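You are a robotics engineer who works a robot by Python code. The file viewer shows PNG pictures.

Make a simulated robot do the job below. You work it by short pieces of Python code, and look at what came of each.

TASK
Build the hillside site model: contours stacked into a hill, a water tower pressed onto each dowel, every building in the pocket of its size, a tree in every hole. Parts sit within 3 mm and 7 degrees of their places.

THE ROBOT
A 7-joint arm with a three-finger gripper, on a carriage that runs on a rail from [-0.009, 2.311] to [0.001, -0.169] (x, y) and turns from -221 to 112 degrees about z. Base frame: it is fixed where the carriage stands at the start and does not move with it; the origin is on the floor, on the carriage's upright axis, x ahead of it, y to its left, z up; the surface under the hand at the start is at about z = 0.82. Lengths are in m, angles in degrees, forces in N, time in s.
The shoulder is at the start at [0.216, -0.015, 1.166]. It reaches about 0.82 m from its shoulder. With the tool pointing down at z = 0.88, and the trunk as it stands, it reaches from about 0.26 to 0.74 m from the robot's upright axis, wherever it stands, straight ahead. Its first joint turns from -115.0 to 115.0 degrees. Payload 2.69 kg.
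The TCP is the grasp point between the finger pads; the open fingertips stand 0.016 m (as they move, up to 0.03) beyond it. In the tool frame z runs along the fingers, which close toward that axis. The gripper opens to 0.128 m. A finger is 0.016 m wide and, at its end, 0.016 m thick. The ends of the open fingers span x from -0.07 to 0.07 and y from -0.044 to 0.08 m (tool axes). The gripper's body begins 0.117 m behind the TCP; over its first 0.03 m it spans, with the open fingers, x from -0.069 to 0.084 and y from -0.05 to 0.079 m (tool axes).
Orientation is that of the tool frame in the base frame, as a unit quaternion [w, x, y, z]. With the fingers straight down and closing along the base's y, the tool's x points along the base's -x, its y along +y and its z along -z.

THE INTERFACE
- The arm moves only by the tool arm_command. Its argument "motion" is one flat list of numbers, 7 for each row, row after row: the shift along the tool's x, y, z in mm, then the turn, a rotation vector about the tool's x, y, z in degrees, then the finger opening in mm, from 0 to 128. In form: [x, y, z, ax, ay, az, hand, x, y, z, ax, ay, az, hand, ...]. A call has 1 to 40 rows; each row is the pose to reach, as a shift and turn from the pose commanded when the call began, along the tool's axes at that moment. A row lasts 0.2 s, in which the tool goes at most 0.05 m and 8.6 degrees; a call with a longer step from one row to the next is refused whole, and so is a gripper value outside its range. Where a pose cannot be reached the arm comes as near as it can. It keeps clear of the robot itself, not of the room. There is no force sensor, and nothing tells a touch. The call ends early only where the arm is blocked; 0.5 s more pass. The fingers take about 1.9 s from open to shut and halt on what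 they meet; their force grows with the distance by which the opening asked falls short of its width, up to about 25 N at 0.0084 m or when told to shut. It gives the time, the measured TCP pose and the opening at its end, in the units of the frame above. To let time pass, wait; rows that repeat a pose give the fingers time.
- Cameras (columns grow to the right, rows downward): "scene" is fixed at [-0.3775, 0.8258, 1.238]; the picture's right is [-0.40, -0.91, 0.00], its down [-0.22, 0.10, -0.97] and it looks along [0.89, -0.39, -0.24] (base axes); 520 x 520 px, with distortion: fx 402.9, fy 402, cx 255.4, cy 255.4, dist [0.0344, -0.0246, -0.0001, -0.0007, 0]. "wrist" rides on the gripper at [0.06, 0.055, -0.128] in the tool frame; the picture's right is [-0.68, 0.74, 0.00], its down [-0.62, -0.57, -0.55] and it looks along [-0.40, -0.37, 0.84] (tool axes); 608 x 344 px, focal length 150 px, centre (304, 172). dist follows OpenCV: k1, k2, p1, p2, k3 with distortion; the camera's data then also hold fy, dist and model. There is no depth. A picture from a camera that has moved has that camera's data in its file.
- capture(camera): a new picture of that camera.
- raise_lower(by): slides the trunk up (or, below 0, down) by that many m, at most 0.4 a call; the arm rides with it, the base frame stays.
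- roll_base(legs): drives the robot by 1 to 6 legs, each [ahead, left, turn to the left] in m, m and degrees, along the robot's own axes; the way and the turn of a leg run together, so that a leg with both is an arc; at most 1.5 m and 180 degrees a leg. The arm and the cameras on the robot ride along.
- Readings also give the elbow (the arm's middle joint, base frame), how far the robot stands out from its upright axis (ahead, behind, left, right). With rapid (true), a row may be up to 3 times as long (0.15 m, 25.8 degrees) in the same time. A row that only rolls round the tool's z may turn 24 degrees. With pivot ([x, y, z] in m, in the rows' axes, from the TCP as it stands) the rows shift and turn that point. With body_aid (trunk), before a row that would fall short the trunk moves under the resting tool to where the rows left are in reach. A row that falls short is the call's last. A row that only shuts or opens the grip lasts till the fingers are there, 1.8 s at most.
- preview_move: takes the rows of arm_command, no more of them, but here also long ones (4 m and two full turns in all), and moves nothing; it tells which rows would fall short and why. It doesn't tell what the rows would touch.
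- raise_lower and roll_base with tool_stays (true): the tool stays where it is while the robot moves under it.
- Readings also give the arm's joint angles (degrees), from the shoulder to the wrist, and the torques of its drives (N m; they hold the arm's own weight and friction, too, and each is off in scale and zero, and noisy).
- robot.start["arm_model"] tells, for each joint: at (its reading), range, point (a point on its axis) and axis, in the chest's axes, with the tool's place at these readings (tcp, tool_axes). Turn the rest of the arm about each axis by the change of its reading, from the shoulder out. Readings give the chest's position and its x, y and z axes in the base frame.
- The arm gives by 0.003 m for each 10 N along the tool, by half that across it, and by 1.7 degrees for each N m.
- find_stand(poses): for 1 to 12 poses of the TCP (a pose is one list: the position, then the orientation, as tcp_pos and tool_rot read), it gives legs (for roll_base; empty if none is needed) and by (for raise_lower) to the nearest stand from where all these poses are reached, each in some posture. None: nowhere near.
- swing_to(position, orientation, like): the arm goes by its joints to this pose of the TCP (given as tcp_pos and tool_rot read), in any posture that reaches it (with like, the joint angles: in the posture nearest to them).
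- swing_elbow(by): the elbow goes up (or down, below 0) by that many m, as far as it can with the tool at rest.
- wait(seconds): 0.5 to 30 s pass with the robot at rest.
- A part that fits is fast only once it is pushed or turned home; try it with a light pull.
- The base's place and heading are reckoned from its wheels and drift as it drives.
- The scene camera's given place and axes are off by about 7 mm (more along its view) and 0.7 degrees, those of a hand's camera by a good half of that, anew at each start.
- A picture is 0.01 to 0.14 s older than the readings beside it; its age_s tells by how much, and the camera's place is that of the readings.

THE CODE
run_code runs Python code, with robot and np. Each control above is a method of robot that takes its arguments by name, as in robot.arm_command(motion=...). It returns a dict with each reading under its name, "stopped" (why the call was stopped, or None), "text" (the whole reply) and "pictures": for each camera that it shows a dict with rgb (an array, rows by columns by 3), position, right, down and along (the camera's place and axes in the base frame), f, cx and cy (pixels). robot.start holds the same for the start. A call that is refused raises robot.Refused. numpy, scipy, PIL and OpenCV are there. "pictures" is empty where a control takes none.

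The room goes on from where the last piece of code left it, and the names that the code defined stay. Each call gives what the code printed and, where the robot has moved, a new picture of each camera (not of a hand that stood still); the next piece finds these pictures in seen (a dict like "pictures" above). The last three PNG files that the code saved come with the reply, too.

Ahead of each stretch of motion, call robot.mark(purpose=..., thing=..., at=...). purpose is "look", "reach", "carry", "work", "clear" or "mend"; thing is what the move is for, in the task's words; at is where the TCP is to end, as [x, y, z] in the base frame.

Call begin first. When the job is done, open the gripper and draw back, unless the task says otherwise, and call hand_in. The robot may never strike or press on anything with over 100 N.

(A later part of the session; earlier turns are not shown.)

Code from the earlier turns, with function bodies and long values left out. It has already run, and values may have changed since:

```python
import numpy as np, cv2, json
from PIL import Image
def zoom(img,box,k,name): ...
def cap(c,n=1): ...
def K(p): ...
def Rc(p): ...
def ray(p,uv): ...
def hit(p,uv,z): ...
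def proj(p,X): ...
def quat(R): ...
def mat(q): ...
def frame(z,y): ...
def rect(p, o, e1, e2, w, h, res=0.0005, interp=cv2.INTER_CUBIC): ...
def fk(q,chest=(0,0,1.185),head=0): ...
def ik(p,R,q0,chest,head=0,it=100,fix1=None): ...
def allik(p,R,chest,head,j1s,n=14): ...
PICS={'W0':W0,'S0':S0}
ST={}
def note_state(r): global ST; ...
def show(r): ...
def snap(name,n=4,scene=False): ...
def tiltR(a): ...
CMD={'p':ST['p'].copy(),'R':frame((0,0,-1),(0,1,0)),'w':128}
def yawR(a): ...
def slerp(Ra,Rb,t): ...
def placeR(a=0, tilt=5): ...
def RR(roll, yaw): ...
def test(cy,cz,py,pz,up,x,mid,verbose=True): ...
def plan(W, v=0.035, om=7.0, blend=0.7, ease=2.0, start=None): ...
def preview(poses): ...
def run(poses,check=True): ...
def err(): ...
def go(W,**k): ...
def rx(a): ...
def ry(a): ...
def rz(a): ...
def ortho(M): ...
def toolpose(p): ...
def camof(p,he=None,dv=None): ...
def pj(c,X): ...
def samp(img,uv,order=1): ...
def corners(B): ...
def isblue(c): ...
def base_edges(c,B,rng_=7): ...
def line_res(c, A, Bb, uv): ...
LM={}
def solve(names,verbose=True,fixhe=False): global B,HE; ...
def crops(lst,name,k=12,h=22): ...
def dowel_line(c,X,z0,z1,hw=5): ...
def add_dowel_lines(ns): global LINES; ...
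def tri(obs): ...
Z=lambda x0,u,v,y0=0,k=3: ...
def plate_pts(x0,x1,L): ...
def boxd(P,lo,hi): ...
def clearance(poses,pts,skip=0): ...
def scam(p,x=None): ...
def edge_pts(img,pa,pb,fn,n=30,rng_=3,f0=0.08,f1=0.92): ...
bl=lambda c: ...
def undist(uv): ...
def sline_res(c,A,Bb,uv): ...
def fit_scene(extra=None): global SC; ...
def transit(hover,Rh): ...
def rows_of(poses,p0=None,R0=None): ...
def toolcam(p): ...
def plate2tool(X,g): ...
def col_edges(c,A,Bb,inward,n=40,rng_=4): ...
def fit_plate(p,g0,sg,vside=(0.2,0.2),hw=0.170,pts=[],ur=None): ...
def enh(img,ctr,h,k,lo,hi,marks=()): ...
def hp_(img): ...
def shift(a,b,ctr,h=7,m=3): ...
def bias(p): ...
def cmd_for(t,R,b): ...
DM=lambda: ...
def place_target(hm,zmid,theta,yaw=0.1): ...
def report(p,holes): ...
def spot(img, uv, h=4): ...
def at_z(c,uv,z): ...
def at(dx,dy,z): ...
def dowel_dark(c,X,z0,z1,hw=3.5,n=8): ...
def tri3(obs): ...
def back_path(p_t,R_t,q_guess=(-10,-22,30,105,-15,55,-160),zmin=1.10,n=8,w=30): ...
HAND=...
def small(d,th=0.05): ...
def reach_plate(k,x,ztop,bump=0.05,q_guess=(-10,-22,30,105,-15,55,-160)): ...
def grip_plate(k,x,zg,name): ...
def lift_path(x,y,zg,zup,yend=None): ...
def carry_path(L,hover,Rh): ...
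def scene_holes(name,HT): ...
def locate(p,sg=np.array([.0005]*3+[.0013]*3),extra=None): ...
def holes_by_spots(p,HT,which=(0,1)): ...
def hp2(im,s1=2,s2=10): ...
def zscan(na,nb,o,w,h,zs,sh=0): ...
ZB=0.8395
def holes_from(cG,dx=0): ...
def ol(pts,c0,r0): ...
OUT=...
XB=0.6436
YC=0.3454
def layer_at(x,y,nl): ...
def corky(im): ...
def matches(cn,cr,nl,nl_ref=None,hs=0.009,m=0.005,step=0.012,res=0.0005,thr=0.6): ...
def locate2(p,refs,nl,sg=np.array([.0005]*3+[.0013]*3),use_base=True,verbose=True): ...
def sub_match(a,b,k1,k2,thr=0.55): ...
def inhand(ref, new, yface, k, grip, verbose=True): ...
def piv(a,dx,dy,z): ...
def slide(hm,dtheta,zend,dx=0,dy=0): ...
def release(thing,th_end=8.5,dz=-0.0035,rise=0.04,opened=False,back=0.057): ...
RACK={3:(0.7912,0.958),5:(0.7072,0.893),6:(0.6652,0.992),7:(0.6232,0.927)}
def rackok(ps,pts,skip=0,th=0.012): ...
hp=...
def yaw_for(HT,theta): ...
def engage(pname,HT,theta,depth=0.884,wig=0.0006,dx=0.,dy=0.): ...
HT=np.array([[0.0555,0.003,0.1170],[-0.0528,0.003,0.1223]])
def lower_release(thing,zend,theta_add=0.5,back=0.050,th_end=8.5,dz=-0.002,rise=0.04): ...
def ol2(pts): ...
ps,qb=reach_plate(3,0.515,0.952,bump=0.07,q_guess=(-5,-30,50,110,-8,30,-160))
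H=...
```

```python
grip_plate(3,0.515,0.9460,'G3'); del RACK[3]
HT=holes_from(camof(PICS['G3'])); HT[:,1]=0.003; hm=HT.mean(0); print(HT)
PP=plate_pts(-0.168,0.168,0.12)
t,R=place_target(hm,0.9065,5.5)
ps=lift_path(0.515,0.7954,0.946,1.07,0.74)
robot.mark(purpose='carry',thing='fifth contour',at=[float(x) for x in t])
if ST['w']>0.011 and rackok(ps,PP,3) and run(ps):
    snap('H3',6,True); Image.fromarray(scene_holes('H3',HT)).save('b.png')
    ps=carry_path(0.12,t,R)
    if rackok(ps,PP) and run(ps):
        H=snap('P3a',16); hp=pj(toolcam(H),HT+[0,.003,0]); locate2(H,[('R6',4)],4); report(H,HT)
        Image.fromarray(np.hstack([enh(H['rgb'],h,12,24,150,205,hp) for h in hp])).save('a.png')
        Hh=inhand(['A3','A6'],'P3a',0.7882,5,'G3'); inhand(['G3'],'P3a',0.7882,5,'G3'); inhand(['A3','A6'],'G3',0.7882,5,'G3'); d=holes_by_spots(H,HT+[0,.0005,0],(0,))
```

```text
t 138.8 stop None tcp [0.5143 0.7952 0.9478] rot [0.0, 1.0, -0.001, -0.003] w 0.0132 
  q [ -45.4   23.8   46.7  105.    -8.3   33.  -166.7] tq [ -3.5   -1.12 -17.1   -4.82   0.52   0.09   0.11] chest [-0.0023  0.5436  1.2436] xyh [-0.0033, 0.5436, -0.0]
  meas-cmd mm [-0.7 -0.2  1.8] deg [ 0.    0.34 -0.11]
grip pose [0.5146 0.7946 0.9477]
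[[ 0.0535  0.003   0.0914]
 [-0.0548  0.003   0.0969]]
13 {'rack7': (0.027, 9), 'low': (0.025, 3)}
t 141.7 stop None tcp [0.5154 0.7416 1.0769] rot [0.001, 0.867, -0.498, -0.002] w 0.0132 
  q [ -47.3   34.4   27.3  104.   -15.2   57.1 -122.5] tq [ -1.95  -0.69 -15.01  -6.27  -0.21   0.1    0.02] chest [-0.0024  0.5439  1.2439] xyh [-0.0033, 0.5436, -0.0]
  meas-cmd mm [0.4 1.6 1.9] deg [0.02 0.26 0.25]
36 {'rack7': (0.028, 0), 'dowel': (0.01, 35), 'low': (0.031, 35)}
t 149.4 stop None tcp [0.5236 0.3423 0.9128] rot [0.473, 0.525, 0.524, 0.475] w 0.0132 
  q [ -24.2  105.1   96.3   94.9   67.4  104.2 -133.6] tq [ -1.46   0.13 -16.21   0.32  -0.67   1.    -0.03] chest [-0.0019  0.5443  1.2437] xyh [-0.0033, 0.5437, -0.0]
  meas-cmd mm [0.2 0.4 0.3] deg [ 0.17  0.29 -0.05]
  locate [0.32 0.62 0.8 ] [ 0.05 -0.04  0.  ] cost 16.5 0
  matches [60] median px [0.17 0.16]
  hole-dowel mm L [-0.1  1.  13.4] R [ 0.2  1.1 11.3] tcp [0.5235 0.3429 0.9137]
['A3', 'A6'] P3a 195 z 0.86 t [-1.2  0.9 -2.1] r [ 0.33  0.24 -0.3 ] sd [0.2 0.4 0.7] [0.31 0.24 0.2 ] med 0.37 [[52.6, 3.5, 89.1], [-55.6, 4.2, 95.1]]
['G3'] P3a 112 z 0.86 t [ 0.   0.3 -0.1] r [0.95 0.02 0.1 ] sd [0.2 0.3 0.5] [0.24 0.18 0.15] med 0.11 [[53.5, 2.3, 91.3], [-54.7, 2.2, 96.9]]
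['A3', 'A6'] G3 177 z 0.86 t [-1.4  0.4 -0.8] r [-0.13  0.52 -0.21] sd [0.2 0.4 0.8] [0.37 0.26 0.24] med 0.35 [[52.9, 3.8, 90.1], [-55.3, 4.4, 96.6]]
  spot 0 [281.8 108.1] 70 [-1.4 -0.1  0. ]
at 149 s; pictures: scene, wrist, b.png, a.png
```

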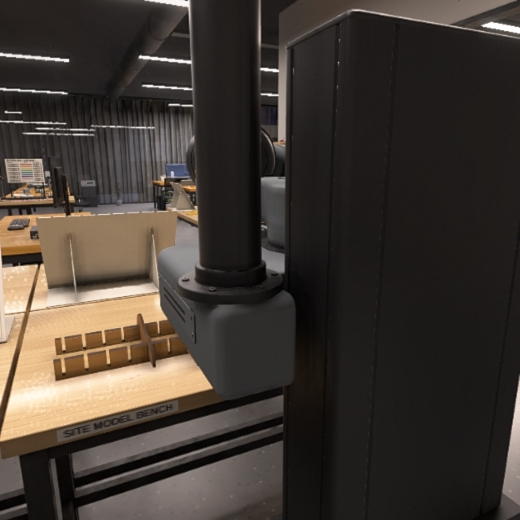

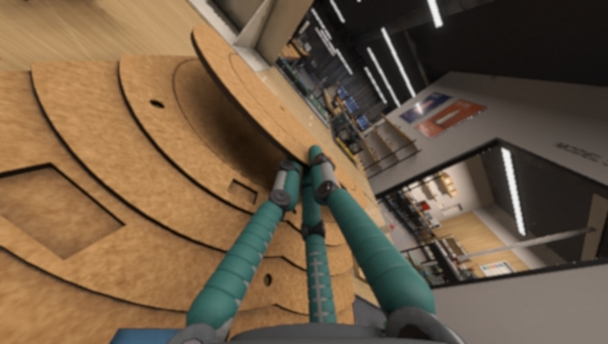

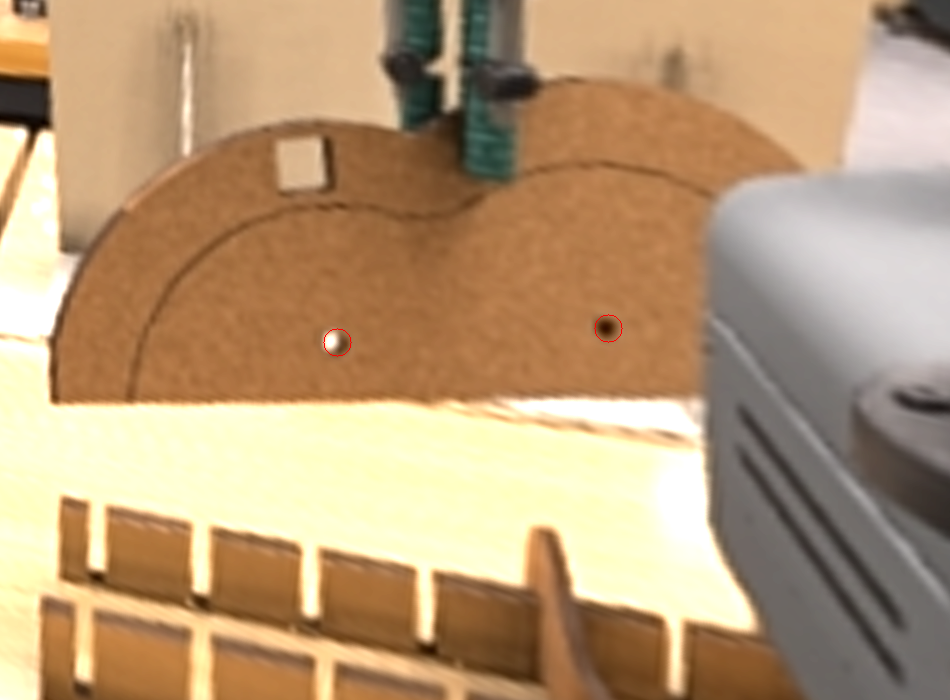

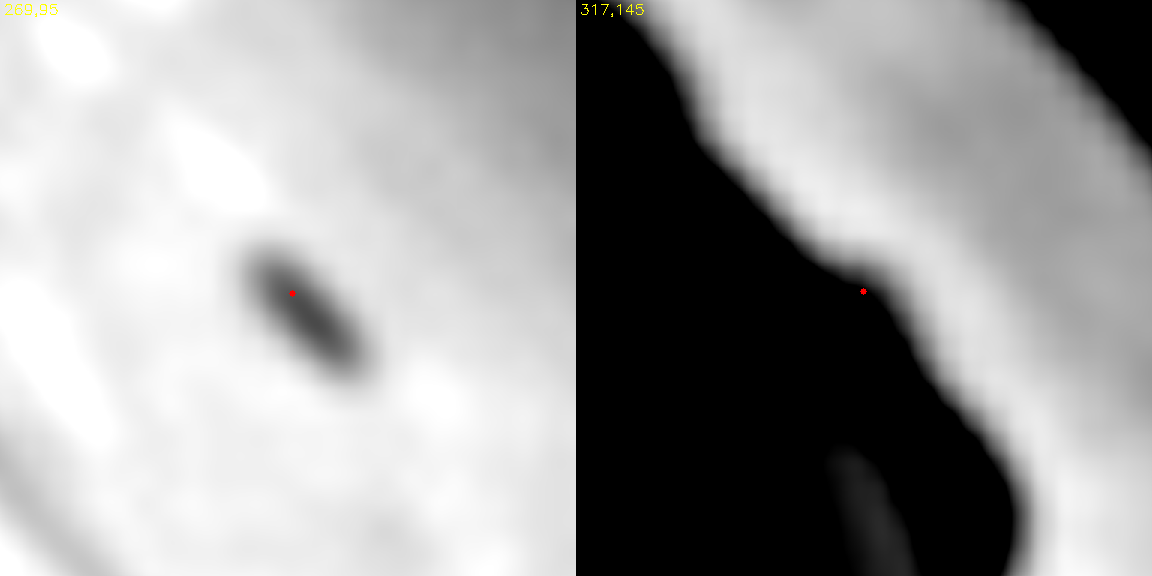

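```python
HT=np.array([[0.0523,0.003,0.0907],[-0.0559,0.003,0.0964]]); hm=HT.mean(0); report(PICS['P3a'],HT)
engage('P3a',HT,5.5,depth=0.8865)
H=snap('P3b',6); locate2(H,[('R6',4)],4); report(H,HT)
crops([(H['rgb'],u,[]) for u in (hp[0],hp[1],hp[0])],'a.png',k=10,h=20)
```

```text
hole-dowel mm L [-0.8 -0.2 13.5] R [-0.3 -0.  11.3] tcp [0.5235 0.3429 0.9137]
  yaw -0.18
t 151.5 stop None tcp [0.5258 0.3444 0.8914] rot [0.479, 0.522, 0.522, 0.475] w 0.0132 
  q [ -22.8  103.6  101.4   89.7   67.3  105.  -134.1] tq [ -1.27   0.   -15.76   0.02   0.     1.05   0.03] chest [-0.0019  0.5443  1.2436] xyh [-0.0033, 0.5436, -0.0]
  meas-cmd mm [1.9 1.9 0. ] deg [ 0.04 -0.12 -0.02]
  locate [-0.25 -0.11  1.12] [ 0.07 -0.02 -0.01] cost 19.7 0
  matches [25] median px [0.23 0.23]
  hole-dowel mm L [ 0.9 -0.3 -7.8] R [ 0.8 -0.2 -9.4] tcp [0.5249 0.3434 0.8918]
at 152 s; pictures: scene, wrist, a.png
```

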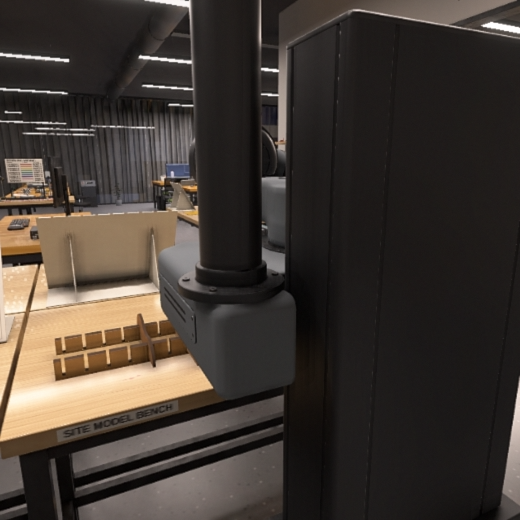

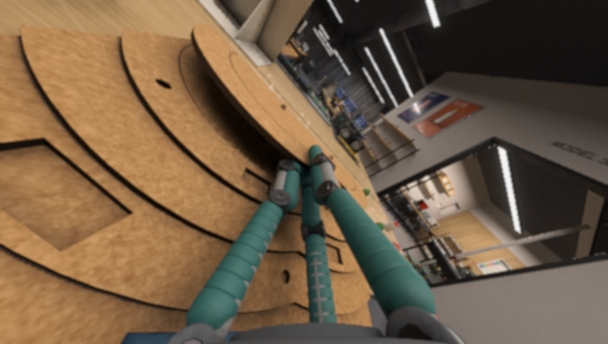

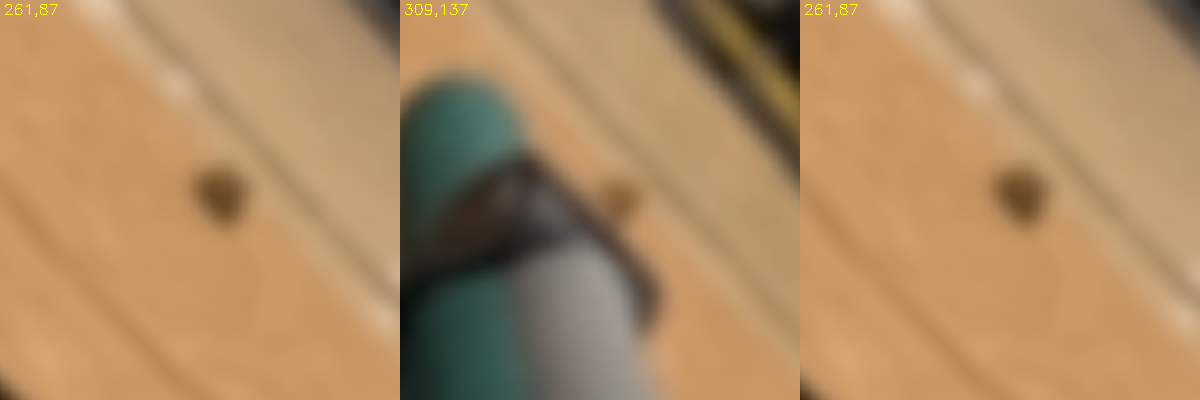

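```python
release('fifth contour',8.5,-0.001,0.04,False,0.042)
H=snap('R3',6); locate2(H,[('R6',4)],5)
zoom(H['rgb'],(50,0,450,260),3,'a.png')
Image.fromarray(rect(camof(H),(0.67,0.54,ZB+0.030),(0,-1,0),(-1,0,0),0.39,0.34,0.0004)).save('b.png')
OUT[6]=ol([(130,401),(150,315),(200,245),(260,213),(330,207),(410,216),(460,205),(520,178),(590,163),(660,172),(715,195),(770,250),(800,320),(812,401)],476,401)
ps,qb=reach_plate(7,0.525,0.921,bump=0.05,q_guess=(20,-45,50,115,-5,15,-160))
print(qb.round(0)); rackok(ps,HAND)
ps2=plan([([0.525,0.6274,0.920],RR(0,0),30),([0.525,0.6274,0.97],RR(0,0),0),([0.525,0.62,1.0],RR(0,-10),0)],start=ps[-1])
print(preview(ps+ps2))
```

```text
t 154.3 stop None tcp [0.4811 0.338  0.9333] rot [0.459, 0.538, 0.535, 0.462] w 0.0287 
  q [ -22.8  112.3   89.6  104.    62.8   98.1 -133.4] tq [ -0.81  -0.5  -14.74   0.81  -0.87   0.98  -0.01] chest [-0.002   0.5443  1.2436] xyh [-0.0033, 0.5436, -0.0]
  meas-cmd mm [-0.8 -0.5  1.9] deg [ 0.34  0.22 -0.03]
  locate [ 0.5  -0.17 -0.21] [ 0.   -0.02 -0.04] cost 8.4 0
  matches [33] median px [0.1  0.08]
[  19.  -42.   39.  114.   -8.   31. -165.]
37 {'rack7': (0.013, 33), 'dowel': (0.033, 5), 'low': (0.024, 0)}
every row is in reach
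at 154 s; pictures: scene, wrist, a.png, b.png
```

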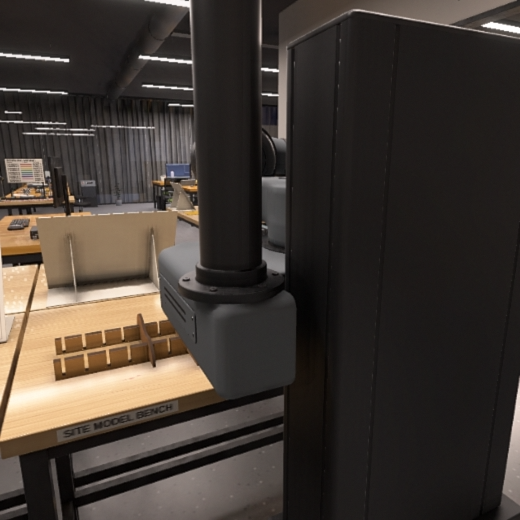

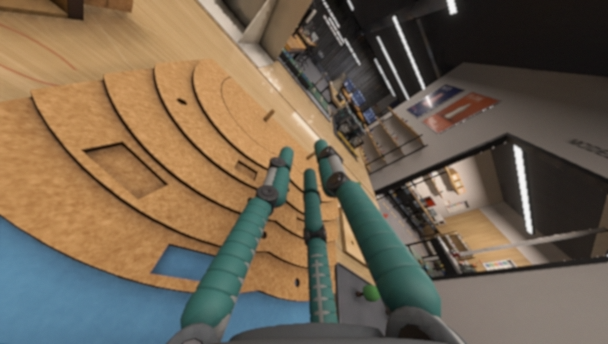

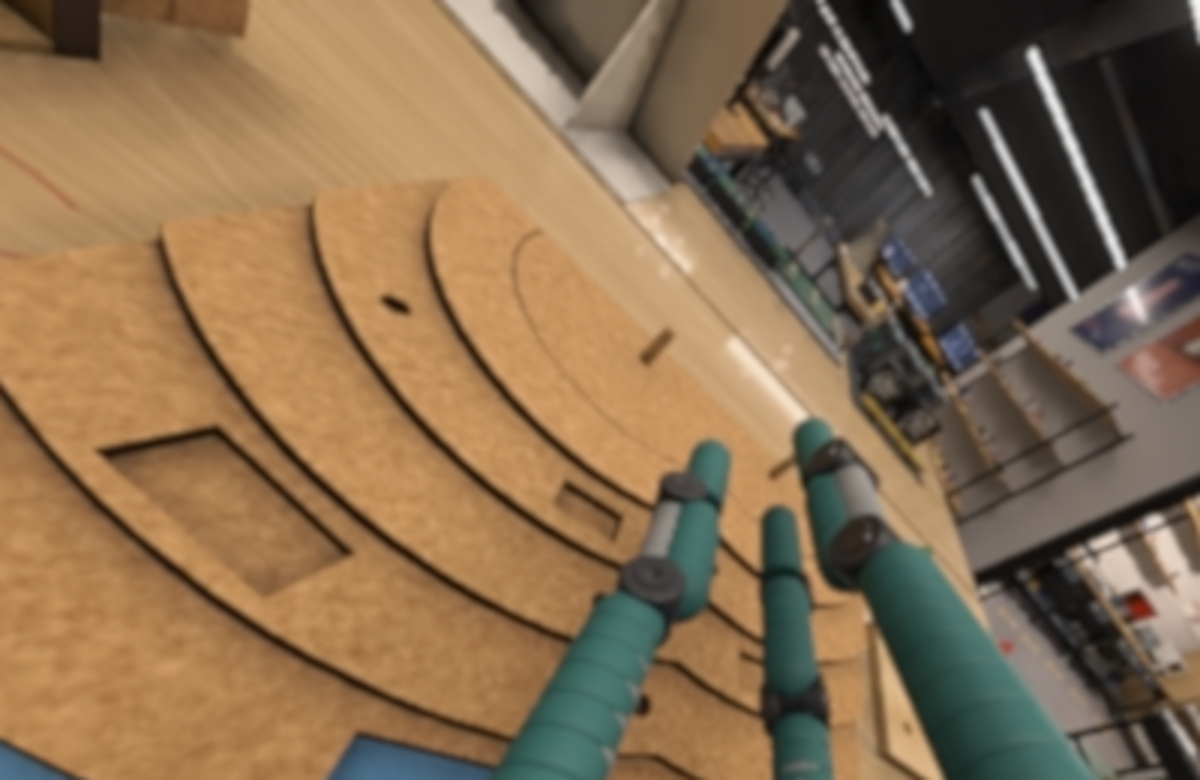

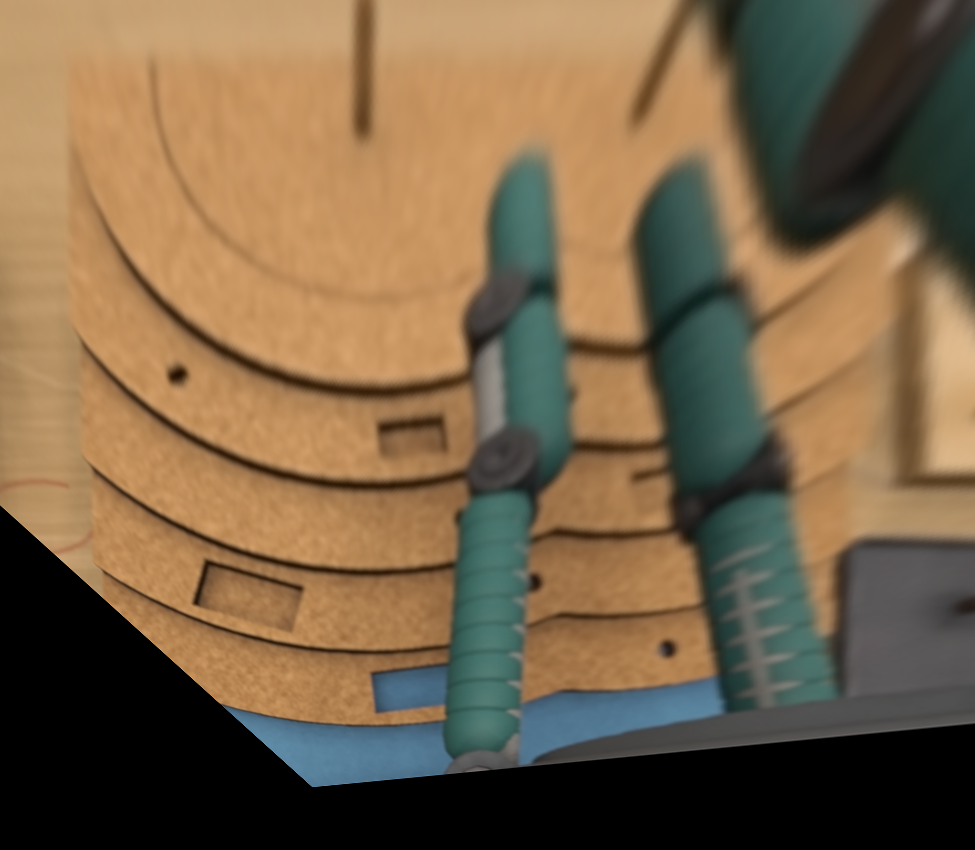

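```python
robot.mark(purpose='reach',thing='sixth contour',at=[0.525,0.6274,0.920])
if run(ps):
    H=snap('A7',6,True); locate(H)
    c=camof(H); Image.fromarray(np.vstack([rect(c,(0.32,0.6202,0.95),(1,0,0),(0,0,-1),0.39,0.13,0.0004),rect(c,(0.32,0.7042,0.92),(1,0,0),(0,0,-1),0.39,0.1,0.0004)])).save('b.png')
```

```text
t 162.0 stop None tcp [0.527  0.6289 0.9703] rot [-0.001, 1.0, 0.002, -0.002] w 0.0287 
  q [  -2.9  -10.9   37.   120.8   -6.1   26.  -173.3] tq [ -1.17  -0.66 -14.88  -3.03   0.     0.    -0.06] chest [-0.0018  0.5432  1.245 ] xyh [-0.0033, 0.5436, -0.0]
  meas-cmd mm [ 2.  -0.5 -0.7] deg [0.11 0.23 0.23]
  locate [-0.38  0.38  0.26] [-0.02  0.04 -0.07] cost 5.2 [9, 38, 0, 0]
at 162 s; pictures: scene, wrist, b.png
```

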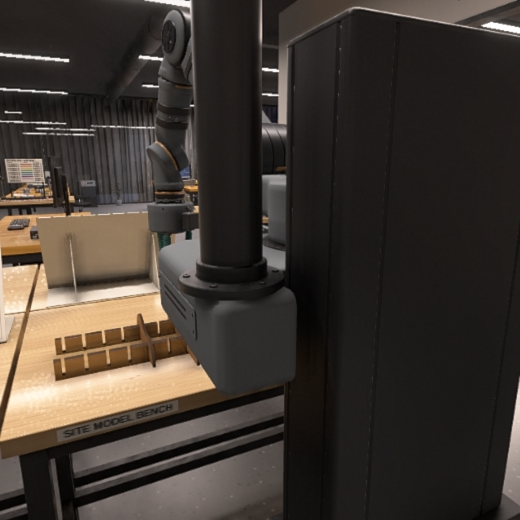

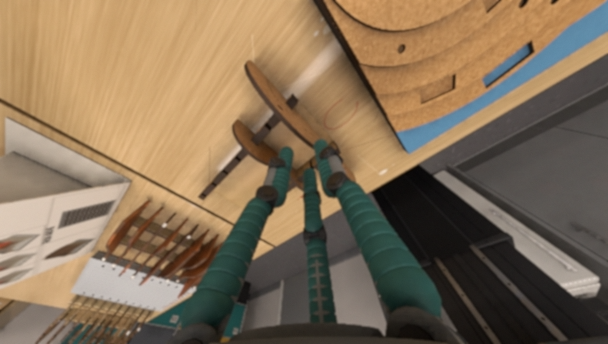

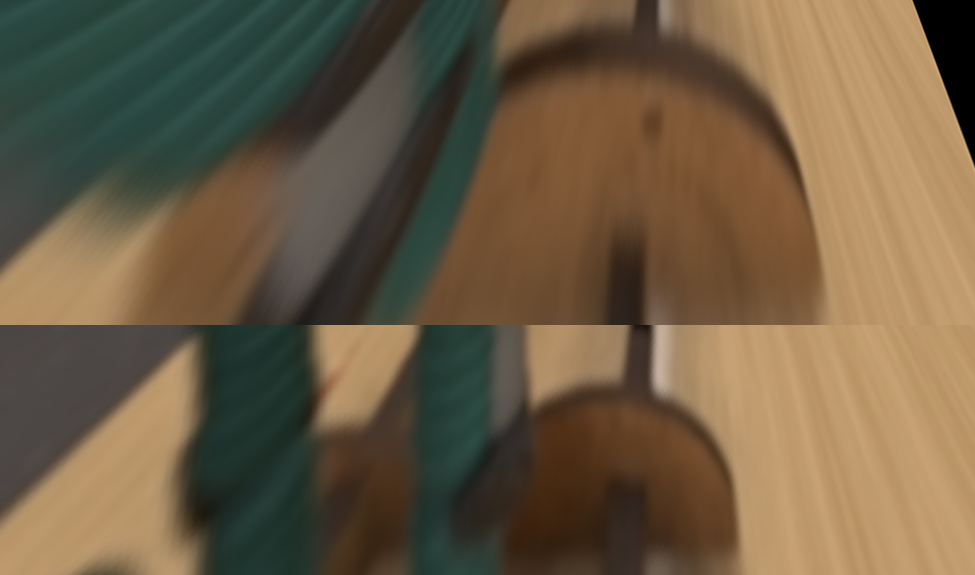

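```python
grip_plate(7,0.524,0.9190,'G7'); del RACK[7]
HT=holes_from(camof(PICS['G7'])); HT[:,1]=0.003; hm=HT.mean(0); print(HT)
PP=plate_pts(-0.15,0.13,0.093)
t,R=place_target(hm,0.9065,7.0)
ps=plan([([0.524,0.6274,0.96],RR(0,0),0,0.02),([0.524,0.625,0.985],RR(0,-3),0),([0.525,0.60,1.01],RR(0,-20),0),([0.53,0.57,1.03],RR(0,-60),0)],v=0.038,om=7.3,blend=0.5)
robot.mark(purpose='carry',thing='sixth contour',at=[float(x) for x in t])
if ST['w']>0.011 and rackok(ps,PP,3) and run(ps):
    ps=carry_path(0.093,t,R)
    if rackok(ps,PP) and run(ps):
        H=snap('P7a',16); hp=pj(toolcam(H),HT+[0,.003,0]); locate2(H,[('R3',5)],5); report(H,HT)
        Image.fromarray(np.hstack([enh(H['rgb'],h,12,24,130,205,hp) for h in hp])).save('a.png')
        d=holes_by_spots(H,HT+[0,.0005,0],(0,))
        Hh=inhand(['A7','V2'],'P7a',0.6202,6,'G7'); inhand(['G7'],'P7a',0.6202,6,'G7'); inhand(['A7','V2'],'G7',0.6202,6,'G7')
```

```text
t 164.2 stop None tcp [0.5252 0.6272 0.9189] rot [0.002, 1.0, 0.0, -0.002] w 0.0132 
  q [  -2.8  -10.8   46.3  120.5   -4.8   15.4 -169.3] tq [ -3.06  -0.45 -15.87  -2.9    0.1    0.06   0.05] chest [-0.0018  0.5433  1.245 ] xyh [-0.0033, 0.5436, -0.0]
  meas-cmd mm [ 1.2 -0.2 -0.1] deg [-0.23  0.23  0.  ]
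grip pose [0.5244 0.627  0.9187]
[[ 0.0434  0.003   0.0625]
 [-0.0648  0.003   0.0679]]
13 {'rack5': (0.042, 9), 'low': (0.016, 3)}
t 167.4 stop None tcp [0.5297 0.571  1.0297] rot [-0.002, 0.867, -0.498, -0.003] w 0.0131 
  q [  -3.     0.3   26.5  120.6   -9.4   38.3 -127.5] tq [ -1.48  -0.51 -12.97  -4.61  -0.07   0.08  -0.07] chest [-0.0019  0.5436  1.245 ] xyh [-0.0033, 0.5436, -0.0]
  meas-cmd mm [-0.3  1.  -0.3] deg [0.37 0.18 0.25]
36 {'rack5': (0.045, 0), 'dowel': (0.011, 35), 'low': (0.03, 35)}
t 175.0 stop None tcp [0.5534 0.352  0.9114] rot [0.466, 0.531, 0.53, 0.469] w 0.0131 
  q [  -1.    73.9   97.9  109.2   72.4  111.1 -151.7] tq [ -0.84  -0.48 -14.06   1.63  -1.35   0.62   0.04] chest [-0.0019  0.5436  1.245 ] xyh [-0.0033, 0.5436, -0.0]
  meas-cmd mm [ 1.1  0.  -0.1] deg [0.24 0.22 0.  ]
  locate [0.62 0.54 1.7 ] [ 0.07 -0.03 -0.01] cost 24.8 0
  matches [49] median px [0.12 0.15]
  hole-dowel mm L [ 1.5  0.5 13.9] R [ 1.7  0.6 11.6] tcp [0.5539 0.3525 0.913 ]
  spot 0 [284.5 118. ] 95 [ 0.1  0.1 -0. ]
['A7', 'V2'] P7a 59 z 0.86 t [-0.   0.3  0.2] r [ 0.47  0.27 -0.12] sd [0.3 0.4 0.8] [0.53 0.39 0.26] med 0.31 [[43.7, 3.3, 62.6], [-64.5, 3.5, 68.5]]
['G7'] P7a 36 z 0.86 t [-0.1  0.1  0.3] r [0.59 0.34 0.17] sd [0.2 0.3 0.6] [0.39 0.32 0.23] med 0.12 [[43.7, 3.2, 62.6], [-64.5, 2.8, 68.6]]
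['A7', 'V2'] G7 60 z 0.86 t [-0.3  0.2  0.2] r [0.49 0.38 0.02] sd [0.3 0.4 0.7] [0.47 0.37 0.24] med 0.32 [[43.6, 3.3, 62.5], [-64.7, 3.2, 68.6]]
at 175 s; pictures: scene, wrist, a.png
```

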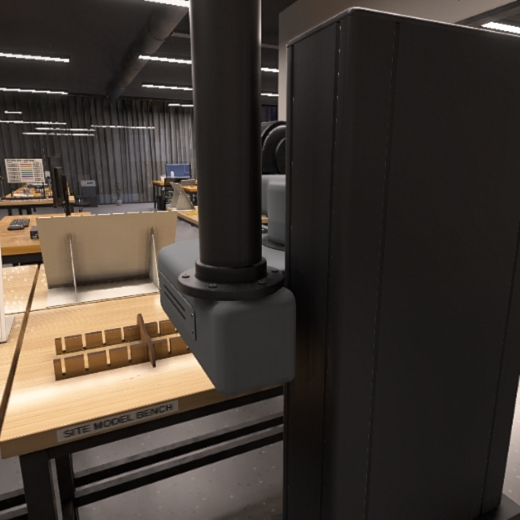

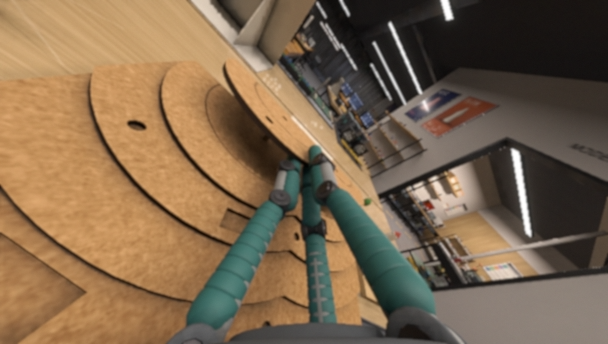

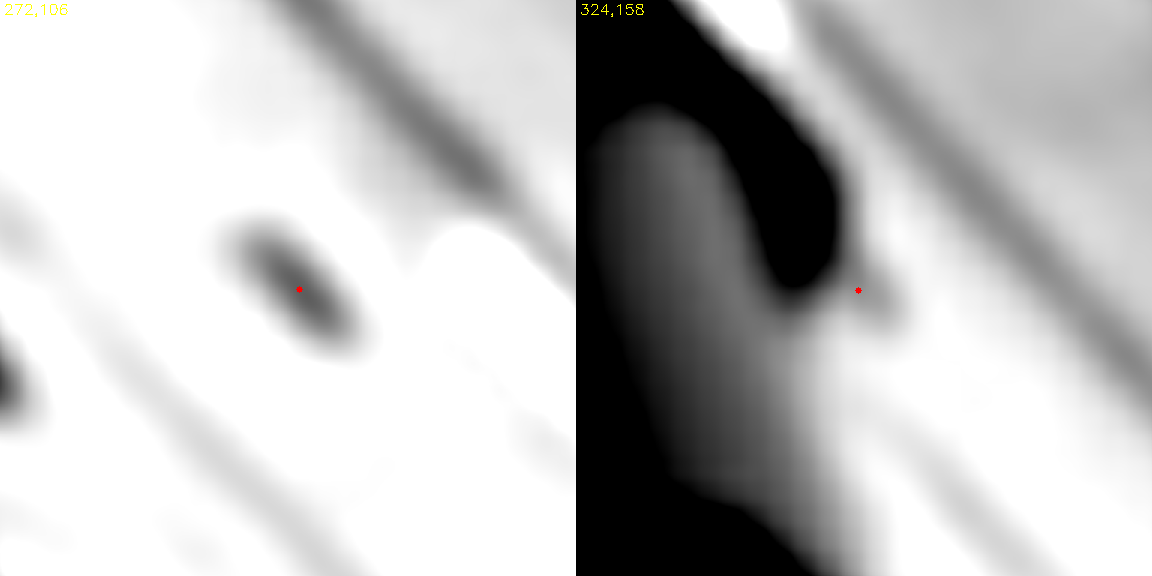

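```python
HT=np.array([[0.0436,0.003,0.0626],[-0.0646,0.003,0.0683]]); hm=HT.mean(0)
PICS['P7a']['dv'][2]*=0.3
def engage(pname,HT,theta,depth=0.884,wig=0.0006,dx=0.,dy=0.):
    b=bias(PICS[pname]); hm=HT.mean(0); yw=yaw_for(HT,theta); print('  yaw',round(yw,2))
    def P(z,a=0,c=0):
        t,R=place_target(hm,max(z,depth),theta,yw); return (*cmd_for(t+[dx+a*wig,dy+c*wig,0],R,b),0)
    z0=(camof(PICS[pname])['t']+camof(PICS[pname])['R']@hm)[2]
    ps=[P((z0+0.8995)/2),P(0.8995),P(0.8975),P(0.8955,1,1),P(0.894,-1,1),P(0.8925,-1,-1),P(0.891,1,-1),P(depth)]
    return run(ps)
engage('P7a',HT,7.0,depth=0.8895,dx=0.0005)
H=snap('P7b',6); locate2(H,[('R3',5)],5); report(H,HT)
crops([(H['rgb'],u,[]) for u in (hp[0],hp[1],hp[0])],'a.png',k=10,h=20)
```

```text
yaw -0.17
t 176.9 stop None tcp [0.5517 0.3516 0.8947] rot [0.473, 0.526, 0.528, 0.47] w 0.0131 
  q [  -0.4   73.7  102.2  104.1   71.6  111.9 -151.8] tq [ -0.77   0.5  -12.25   2.26  -1.13   0.42   0.06] chest [-0.0013  0.5436  1.245 ] xyh [-0.0033, 0.5436, -0.0]
  meas-cmd mm [0.7 0.  0.6] deg [-0.   -0.35  0.14]
  locate [1.26 0.72 0.63] [ 0.03 -0.01 -0.03] cost 23.2 0
  matches [31] median px [0.14 0.17]
  hole-dowel mm L [ 0.6  0.3 -3.2] R [ 0.7  0.4 -4.5] tcp [0.5528 0.3524 0.8954]
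at 177 s; pictures: scene, wrist, a.png
```

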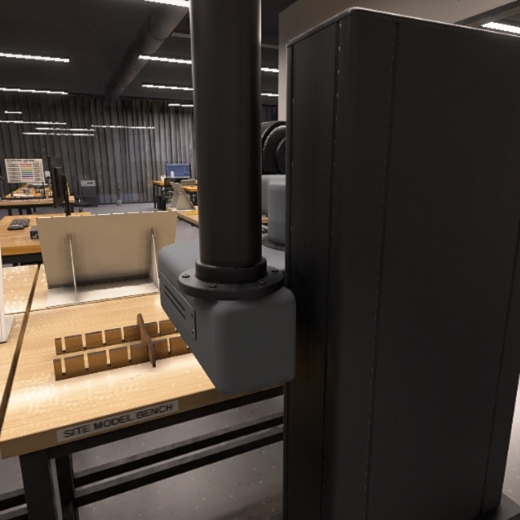

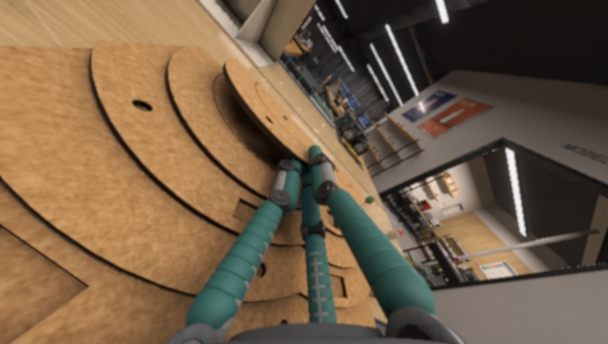

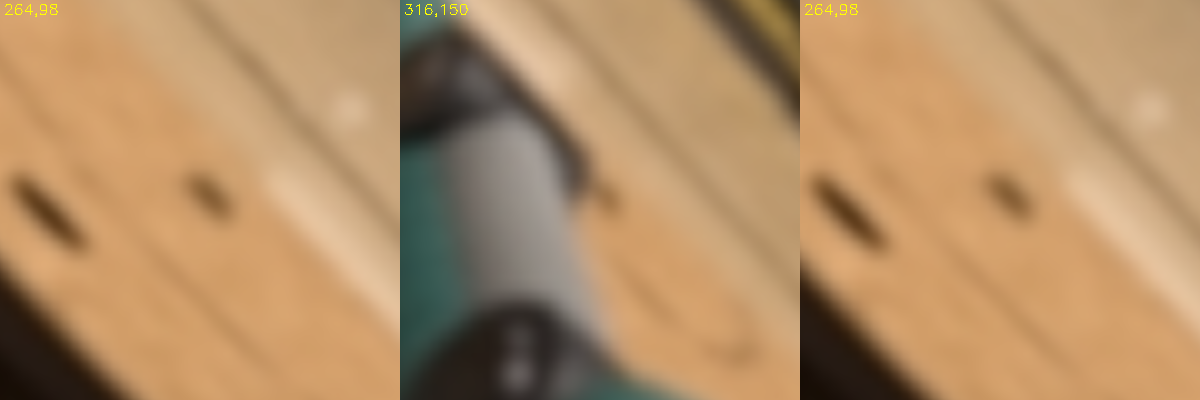

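```python
release('sixth contour',8.5,0.0,0.04,False,0.036)
H=snap('R7',6); locate2(H,[('R3',5)],6)
zoom(H['rgb'],(50,0,450,260),3,'a.png')
Image.fromarray(rect(camof(H),(0.67,0.54,ZB+0.036),(0,-1,0),(-1,0,0),0.39,0.25,0.0004)).save('b.png')
```

```text
t 179.7 stop None tcp [0.5156 0.3489 0.9337] rot [0.458, 0.537, 0.536, 0.462] w 0.0301 
  q [   2.5   80.4   93.3  118.6   67.9  104.3 -154.3] tq [ -0.7   -0.4  -12.68   2.3   -1.75   0.64  -0.07] chest [-0.0019  0.5436  1.245 ] xyh [-0.0033, 0.5436, -0.0]
  meas-cmd mm [ 0.6  1.3 -0.4] deg [0.3  0.28 0.15]
  locate [ 0.36 -0.74  1.48] [ 0.01 -0.01 -0.05] cost 19.9 0
  matches [35] median px [0.12 0.1 ]
at 180 s; pictures: scene, wrist, a.png, b.png
```

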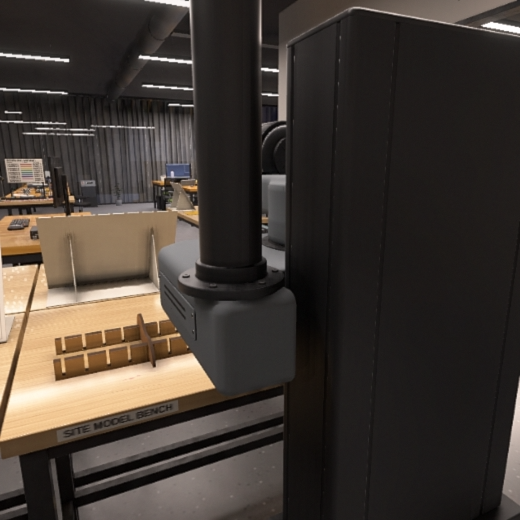

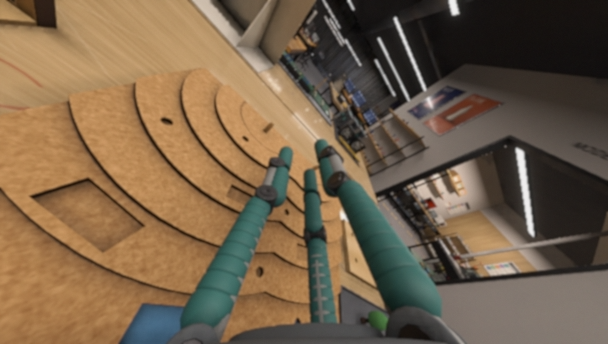

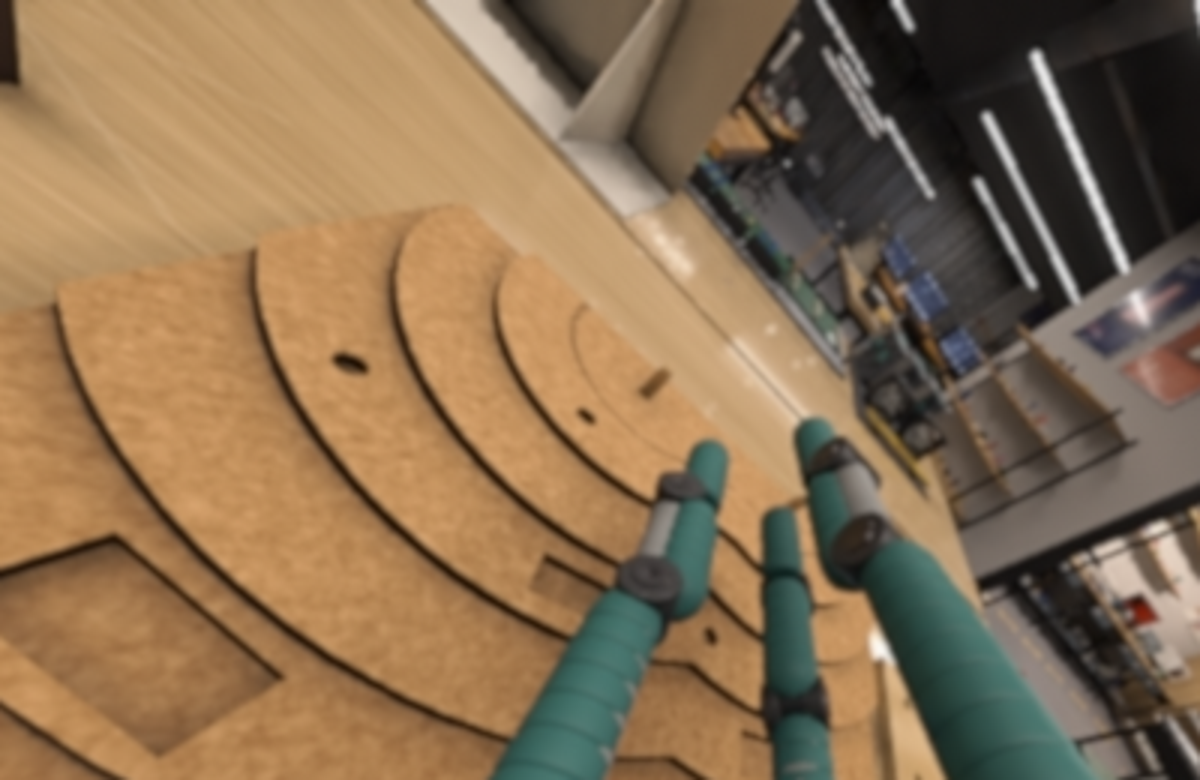

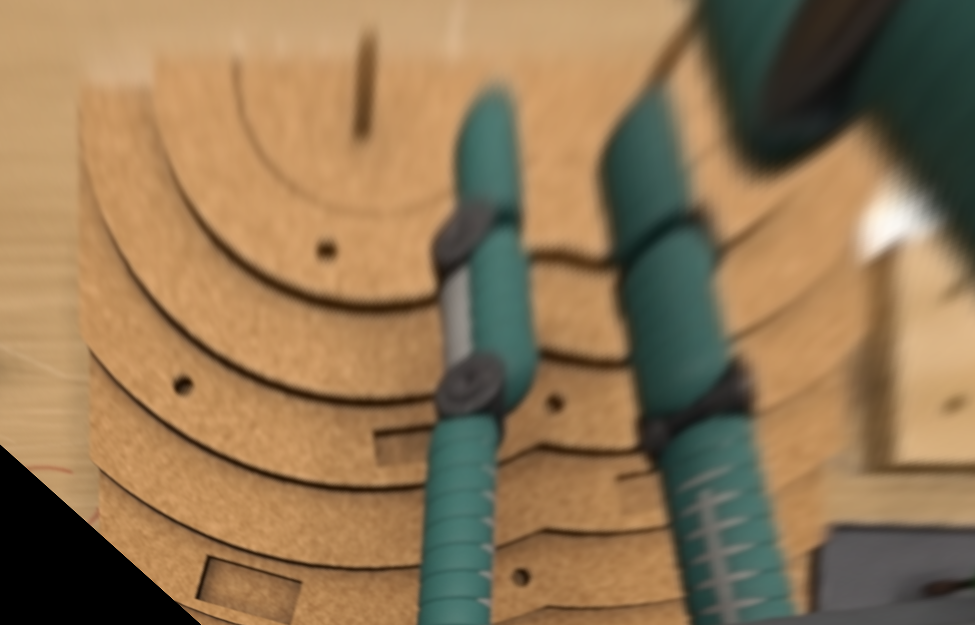

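```python
OUT[7]=np.array([[-0.105,0],[-0.095,0.025],[-0.075,0.04],[-0.05,0.044],[-0.02,0.040],[0,0.045],[0.015,0.053],[0.03,0.058],[0.047,0.06],[0.07,0.054],[0.09,0.035],[0.1,0]])
ps,qb=reach_plate(5,0.54,0.892,bump=0.06,q_guess=(10,-40,55,110,-4,15,-160))
print(qb.round(0)); rackok(ps,HAND)
ps2=plan([([0.54,0.7114,0.897],RR(0,0),30),([0.54,0.7114,0.94],RR(0,0),0),([0.54,0.70,0.97],RR(0,-10),0)],start=ps[-1])
tx=preview(ps+ps2); print(tx)
robot.mark(purpose='reach',thing='top contour',at=[0.54,0.7114,0.897])
if 'every' in tx and rackok(ps,HAND,0,0.009) and run(ps):
    H=snap('A5',6,True); locate(H)
    c=camof(H); Image.fromarray(np.vstack([rect(camof(PICS[n]),(0.38,0.7042,0.92),(1,0,0),(0,0,-1),0.27,0.1,0.00025) for n in ('A5','G7','A7')])).save('b.png')
```

```text
[   6.  -36.   48.  105.   -8.   32. -158.]
37 {'rack5': (0.019, 33), 'dowel': (0.038, 4), 'low': (0.027, 0)}
every row is in reach
37 {'rack5': (0.019, 33), 'dowel': (0.038, 4), 'low': (0.027, 0)}
t 187.7 stop None tcp [0.5407 0.7134 0.9433] rot [-0.002, 1.0, 0.0, 0.0] w 0.0301 
  q [ -30.3   16.    45.6  110.    -6.4   28.1 -173.4] tq [ -0.71   0.2  -16.98  -3.58   0.06   0.04  -0.06] chest [-0.002   0.5436  1.245 ] xyh [-0.0033, 0.5436, -0.0]
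  meas-cmd mm [0.7 0.  1.3] deg [0.23 0.   0.  ]
  locate [ 0.22  0.79 -0.74] [ 0.1  -0.05 -0.02] cost 8.3 [8, 20, 0, 0]
at 188 s; pictures: scene, wrist, b.png
```

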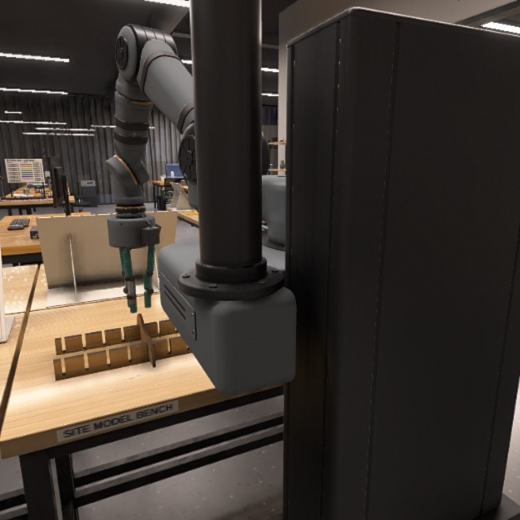

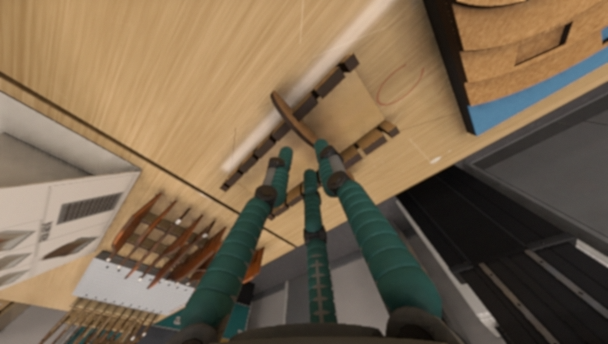

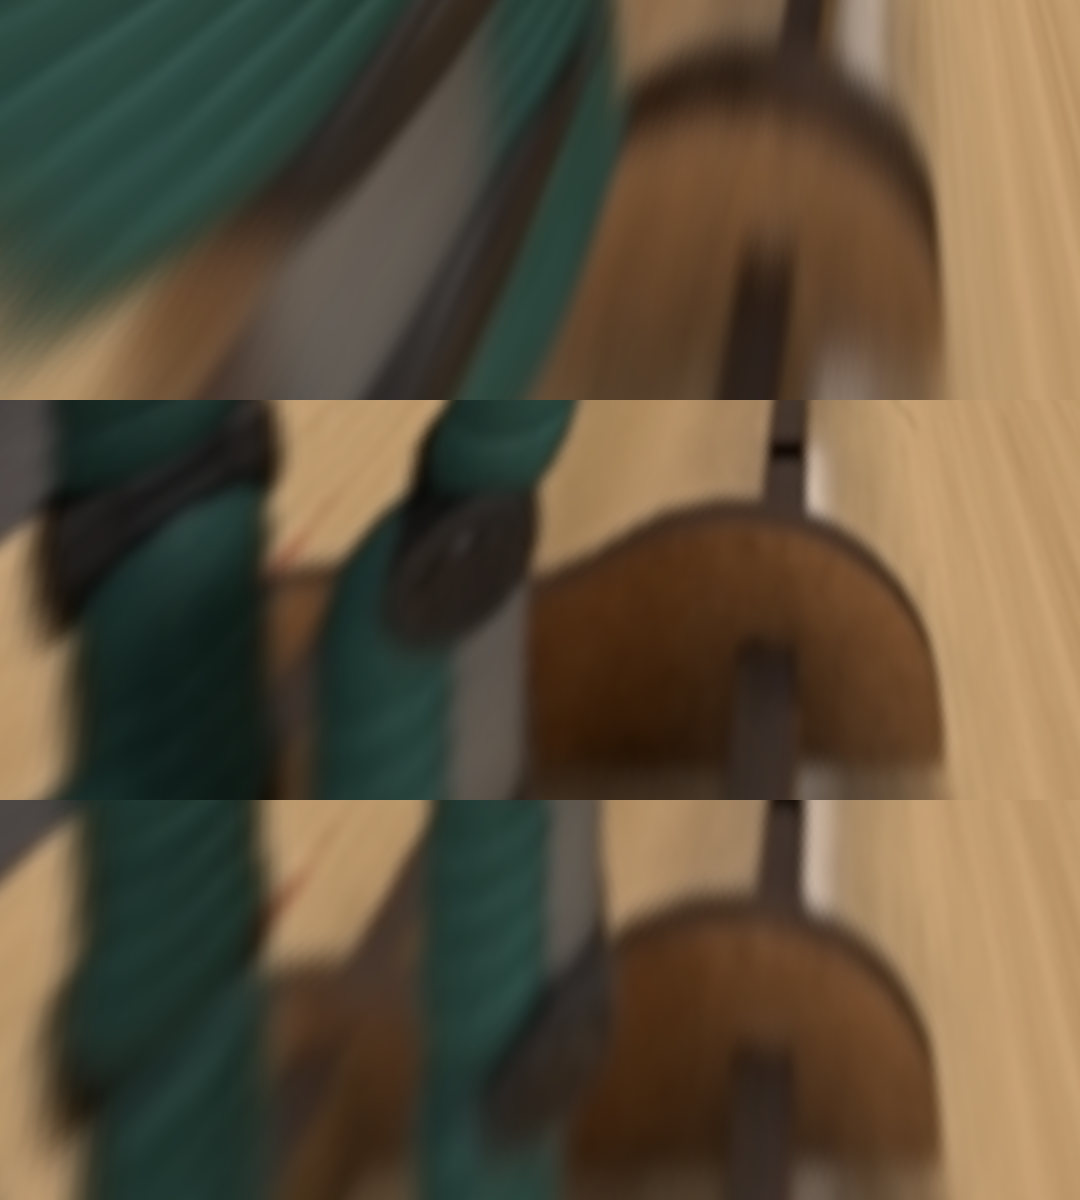

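```python
grip_plate(5,0.542,0.8960,'G5'); del RACK[5]
HT=holes_from(camof(PICS['G5'])); HT[:,1]=0.003; hm=HT.mean(0); print(HT)
PP=plate_pts(-0.135,0.08,0.07)
t,R=place_target(hm,0.9075,12.0)
ps=plan([([0.542,0.7114,0.938],RR(0,0),0,0.02),([0.542,0.705,0.96],RR(0,-4),0),([0.54,0.66,1.0],RR(0,-25),0),([0.54,0.61,1.02],RR(0,-60),0)],v=0.038,om=7.3,blend=0.5)
robot.mark(purpose='carry',thing='top contour',at=[float(x) for x in t])
if ST['w']>0.011 and run(ps):
    ps=carry_path(0.07,t,R)
    if rackok(ps,PP) and run(ps):
        H=snap('P5a',16); hp=pj(toolcam(H),HT+[0,.003,0]); locate2(H,[('R7',6)],6); report(H,HT)
        Image.fromarray(np.hstack([enh(H['rgb'],h,12,24,100,220,hp) for h in hp])).save('a.png')
        d=holes_by_spots(H,HT+[0,.0005,0],(0,))
        Image.fromarray(np.vstack([rect(toolcam(PICS[n]),(-0.14,0.0065,0.0),(1,0,0),(0,0,1),0.24,0.085,0.00025) for n in ('G5','P5a')])).save('b.png')
```

```text
t 189.8 stop None tcp [0.5409 0.7122 0.8971] rot [-0.002, 1.0, 0.0, -0.002] w 0.0132 
  q [ -29.8   15.8   53.8  107.8   -5.    21.4 -171.6] tq [ -3.24  -0.43 -17.06  -3.75   0.22   0.09   0.06] chest [-0.0018  0.5434  1.245 ] xyh [-0.0033, 0.5436, -0.0]
  meas-cmd mm [-1.1  0.8  1.1] deg [0.23 0.23 0.  ]
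grip pose [0.5414 0.7115 0.8969]
[[ 0.0264  0.003   0.0407]
 [-0.0818  0.003   0.0462]]
t 192.9 stop None tcp [0.5396 0.6103 1.0195] rot [0.0, 0.867, -0.499, 0.0] w 0.0128 
  q [ -26.2   26.9   31.3  114.   -10.5   40.3 -131.1] tq [ -2.    -0.18 -14.77  -4.39   0.02   0.03   0.05] chest [-0.0019  0.544   1.2444] xyh [-0.0033, 0.5436, -0.0]
  meas-cmd mm [-0.4  0.3 -0.5] deg [0.   0.   0.16]
36 {'dowel': (0.012, 35), 'low': (0.029, 35)}
t 200.5 stop None tcp [0.575  0.3706 0.9128] rot [0.443, 0.55, 0.549, 0.447] w 0.0128 
  q [ -23.1   90.8   91.4  104.2   82.9  101.7 -135.8] tq [ -1.25  -0.27 -16.44   0.35  -0.66   0.86   0.03] chest [-0.0027  0.5455  1.2454] xyh [-0.0033, 0.5436, -0.0]
  meas-cmd mm [ 0.7  1.6 -0.8] deg [ 0.3  -0.    0.04]
  locate [ 0.85 -0.52  1.73] [ 0.05 -0.03 -0.04] cost 31.3 0
  matches [38] median px [0.17 0.24]
  hole-dowel mm L [ 0.8 -0.  14.6] R [ 1.1  0.1 11.7] tcp [0.5752 0.369  0.9143]
  spot 0 [293.8 134.3] 119 [-0.7  0.1  0. ]
at 201 s; pictures: scene, wrist, a.png, b.png
```

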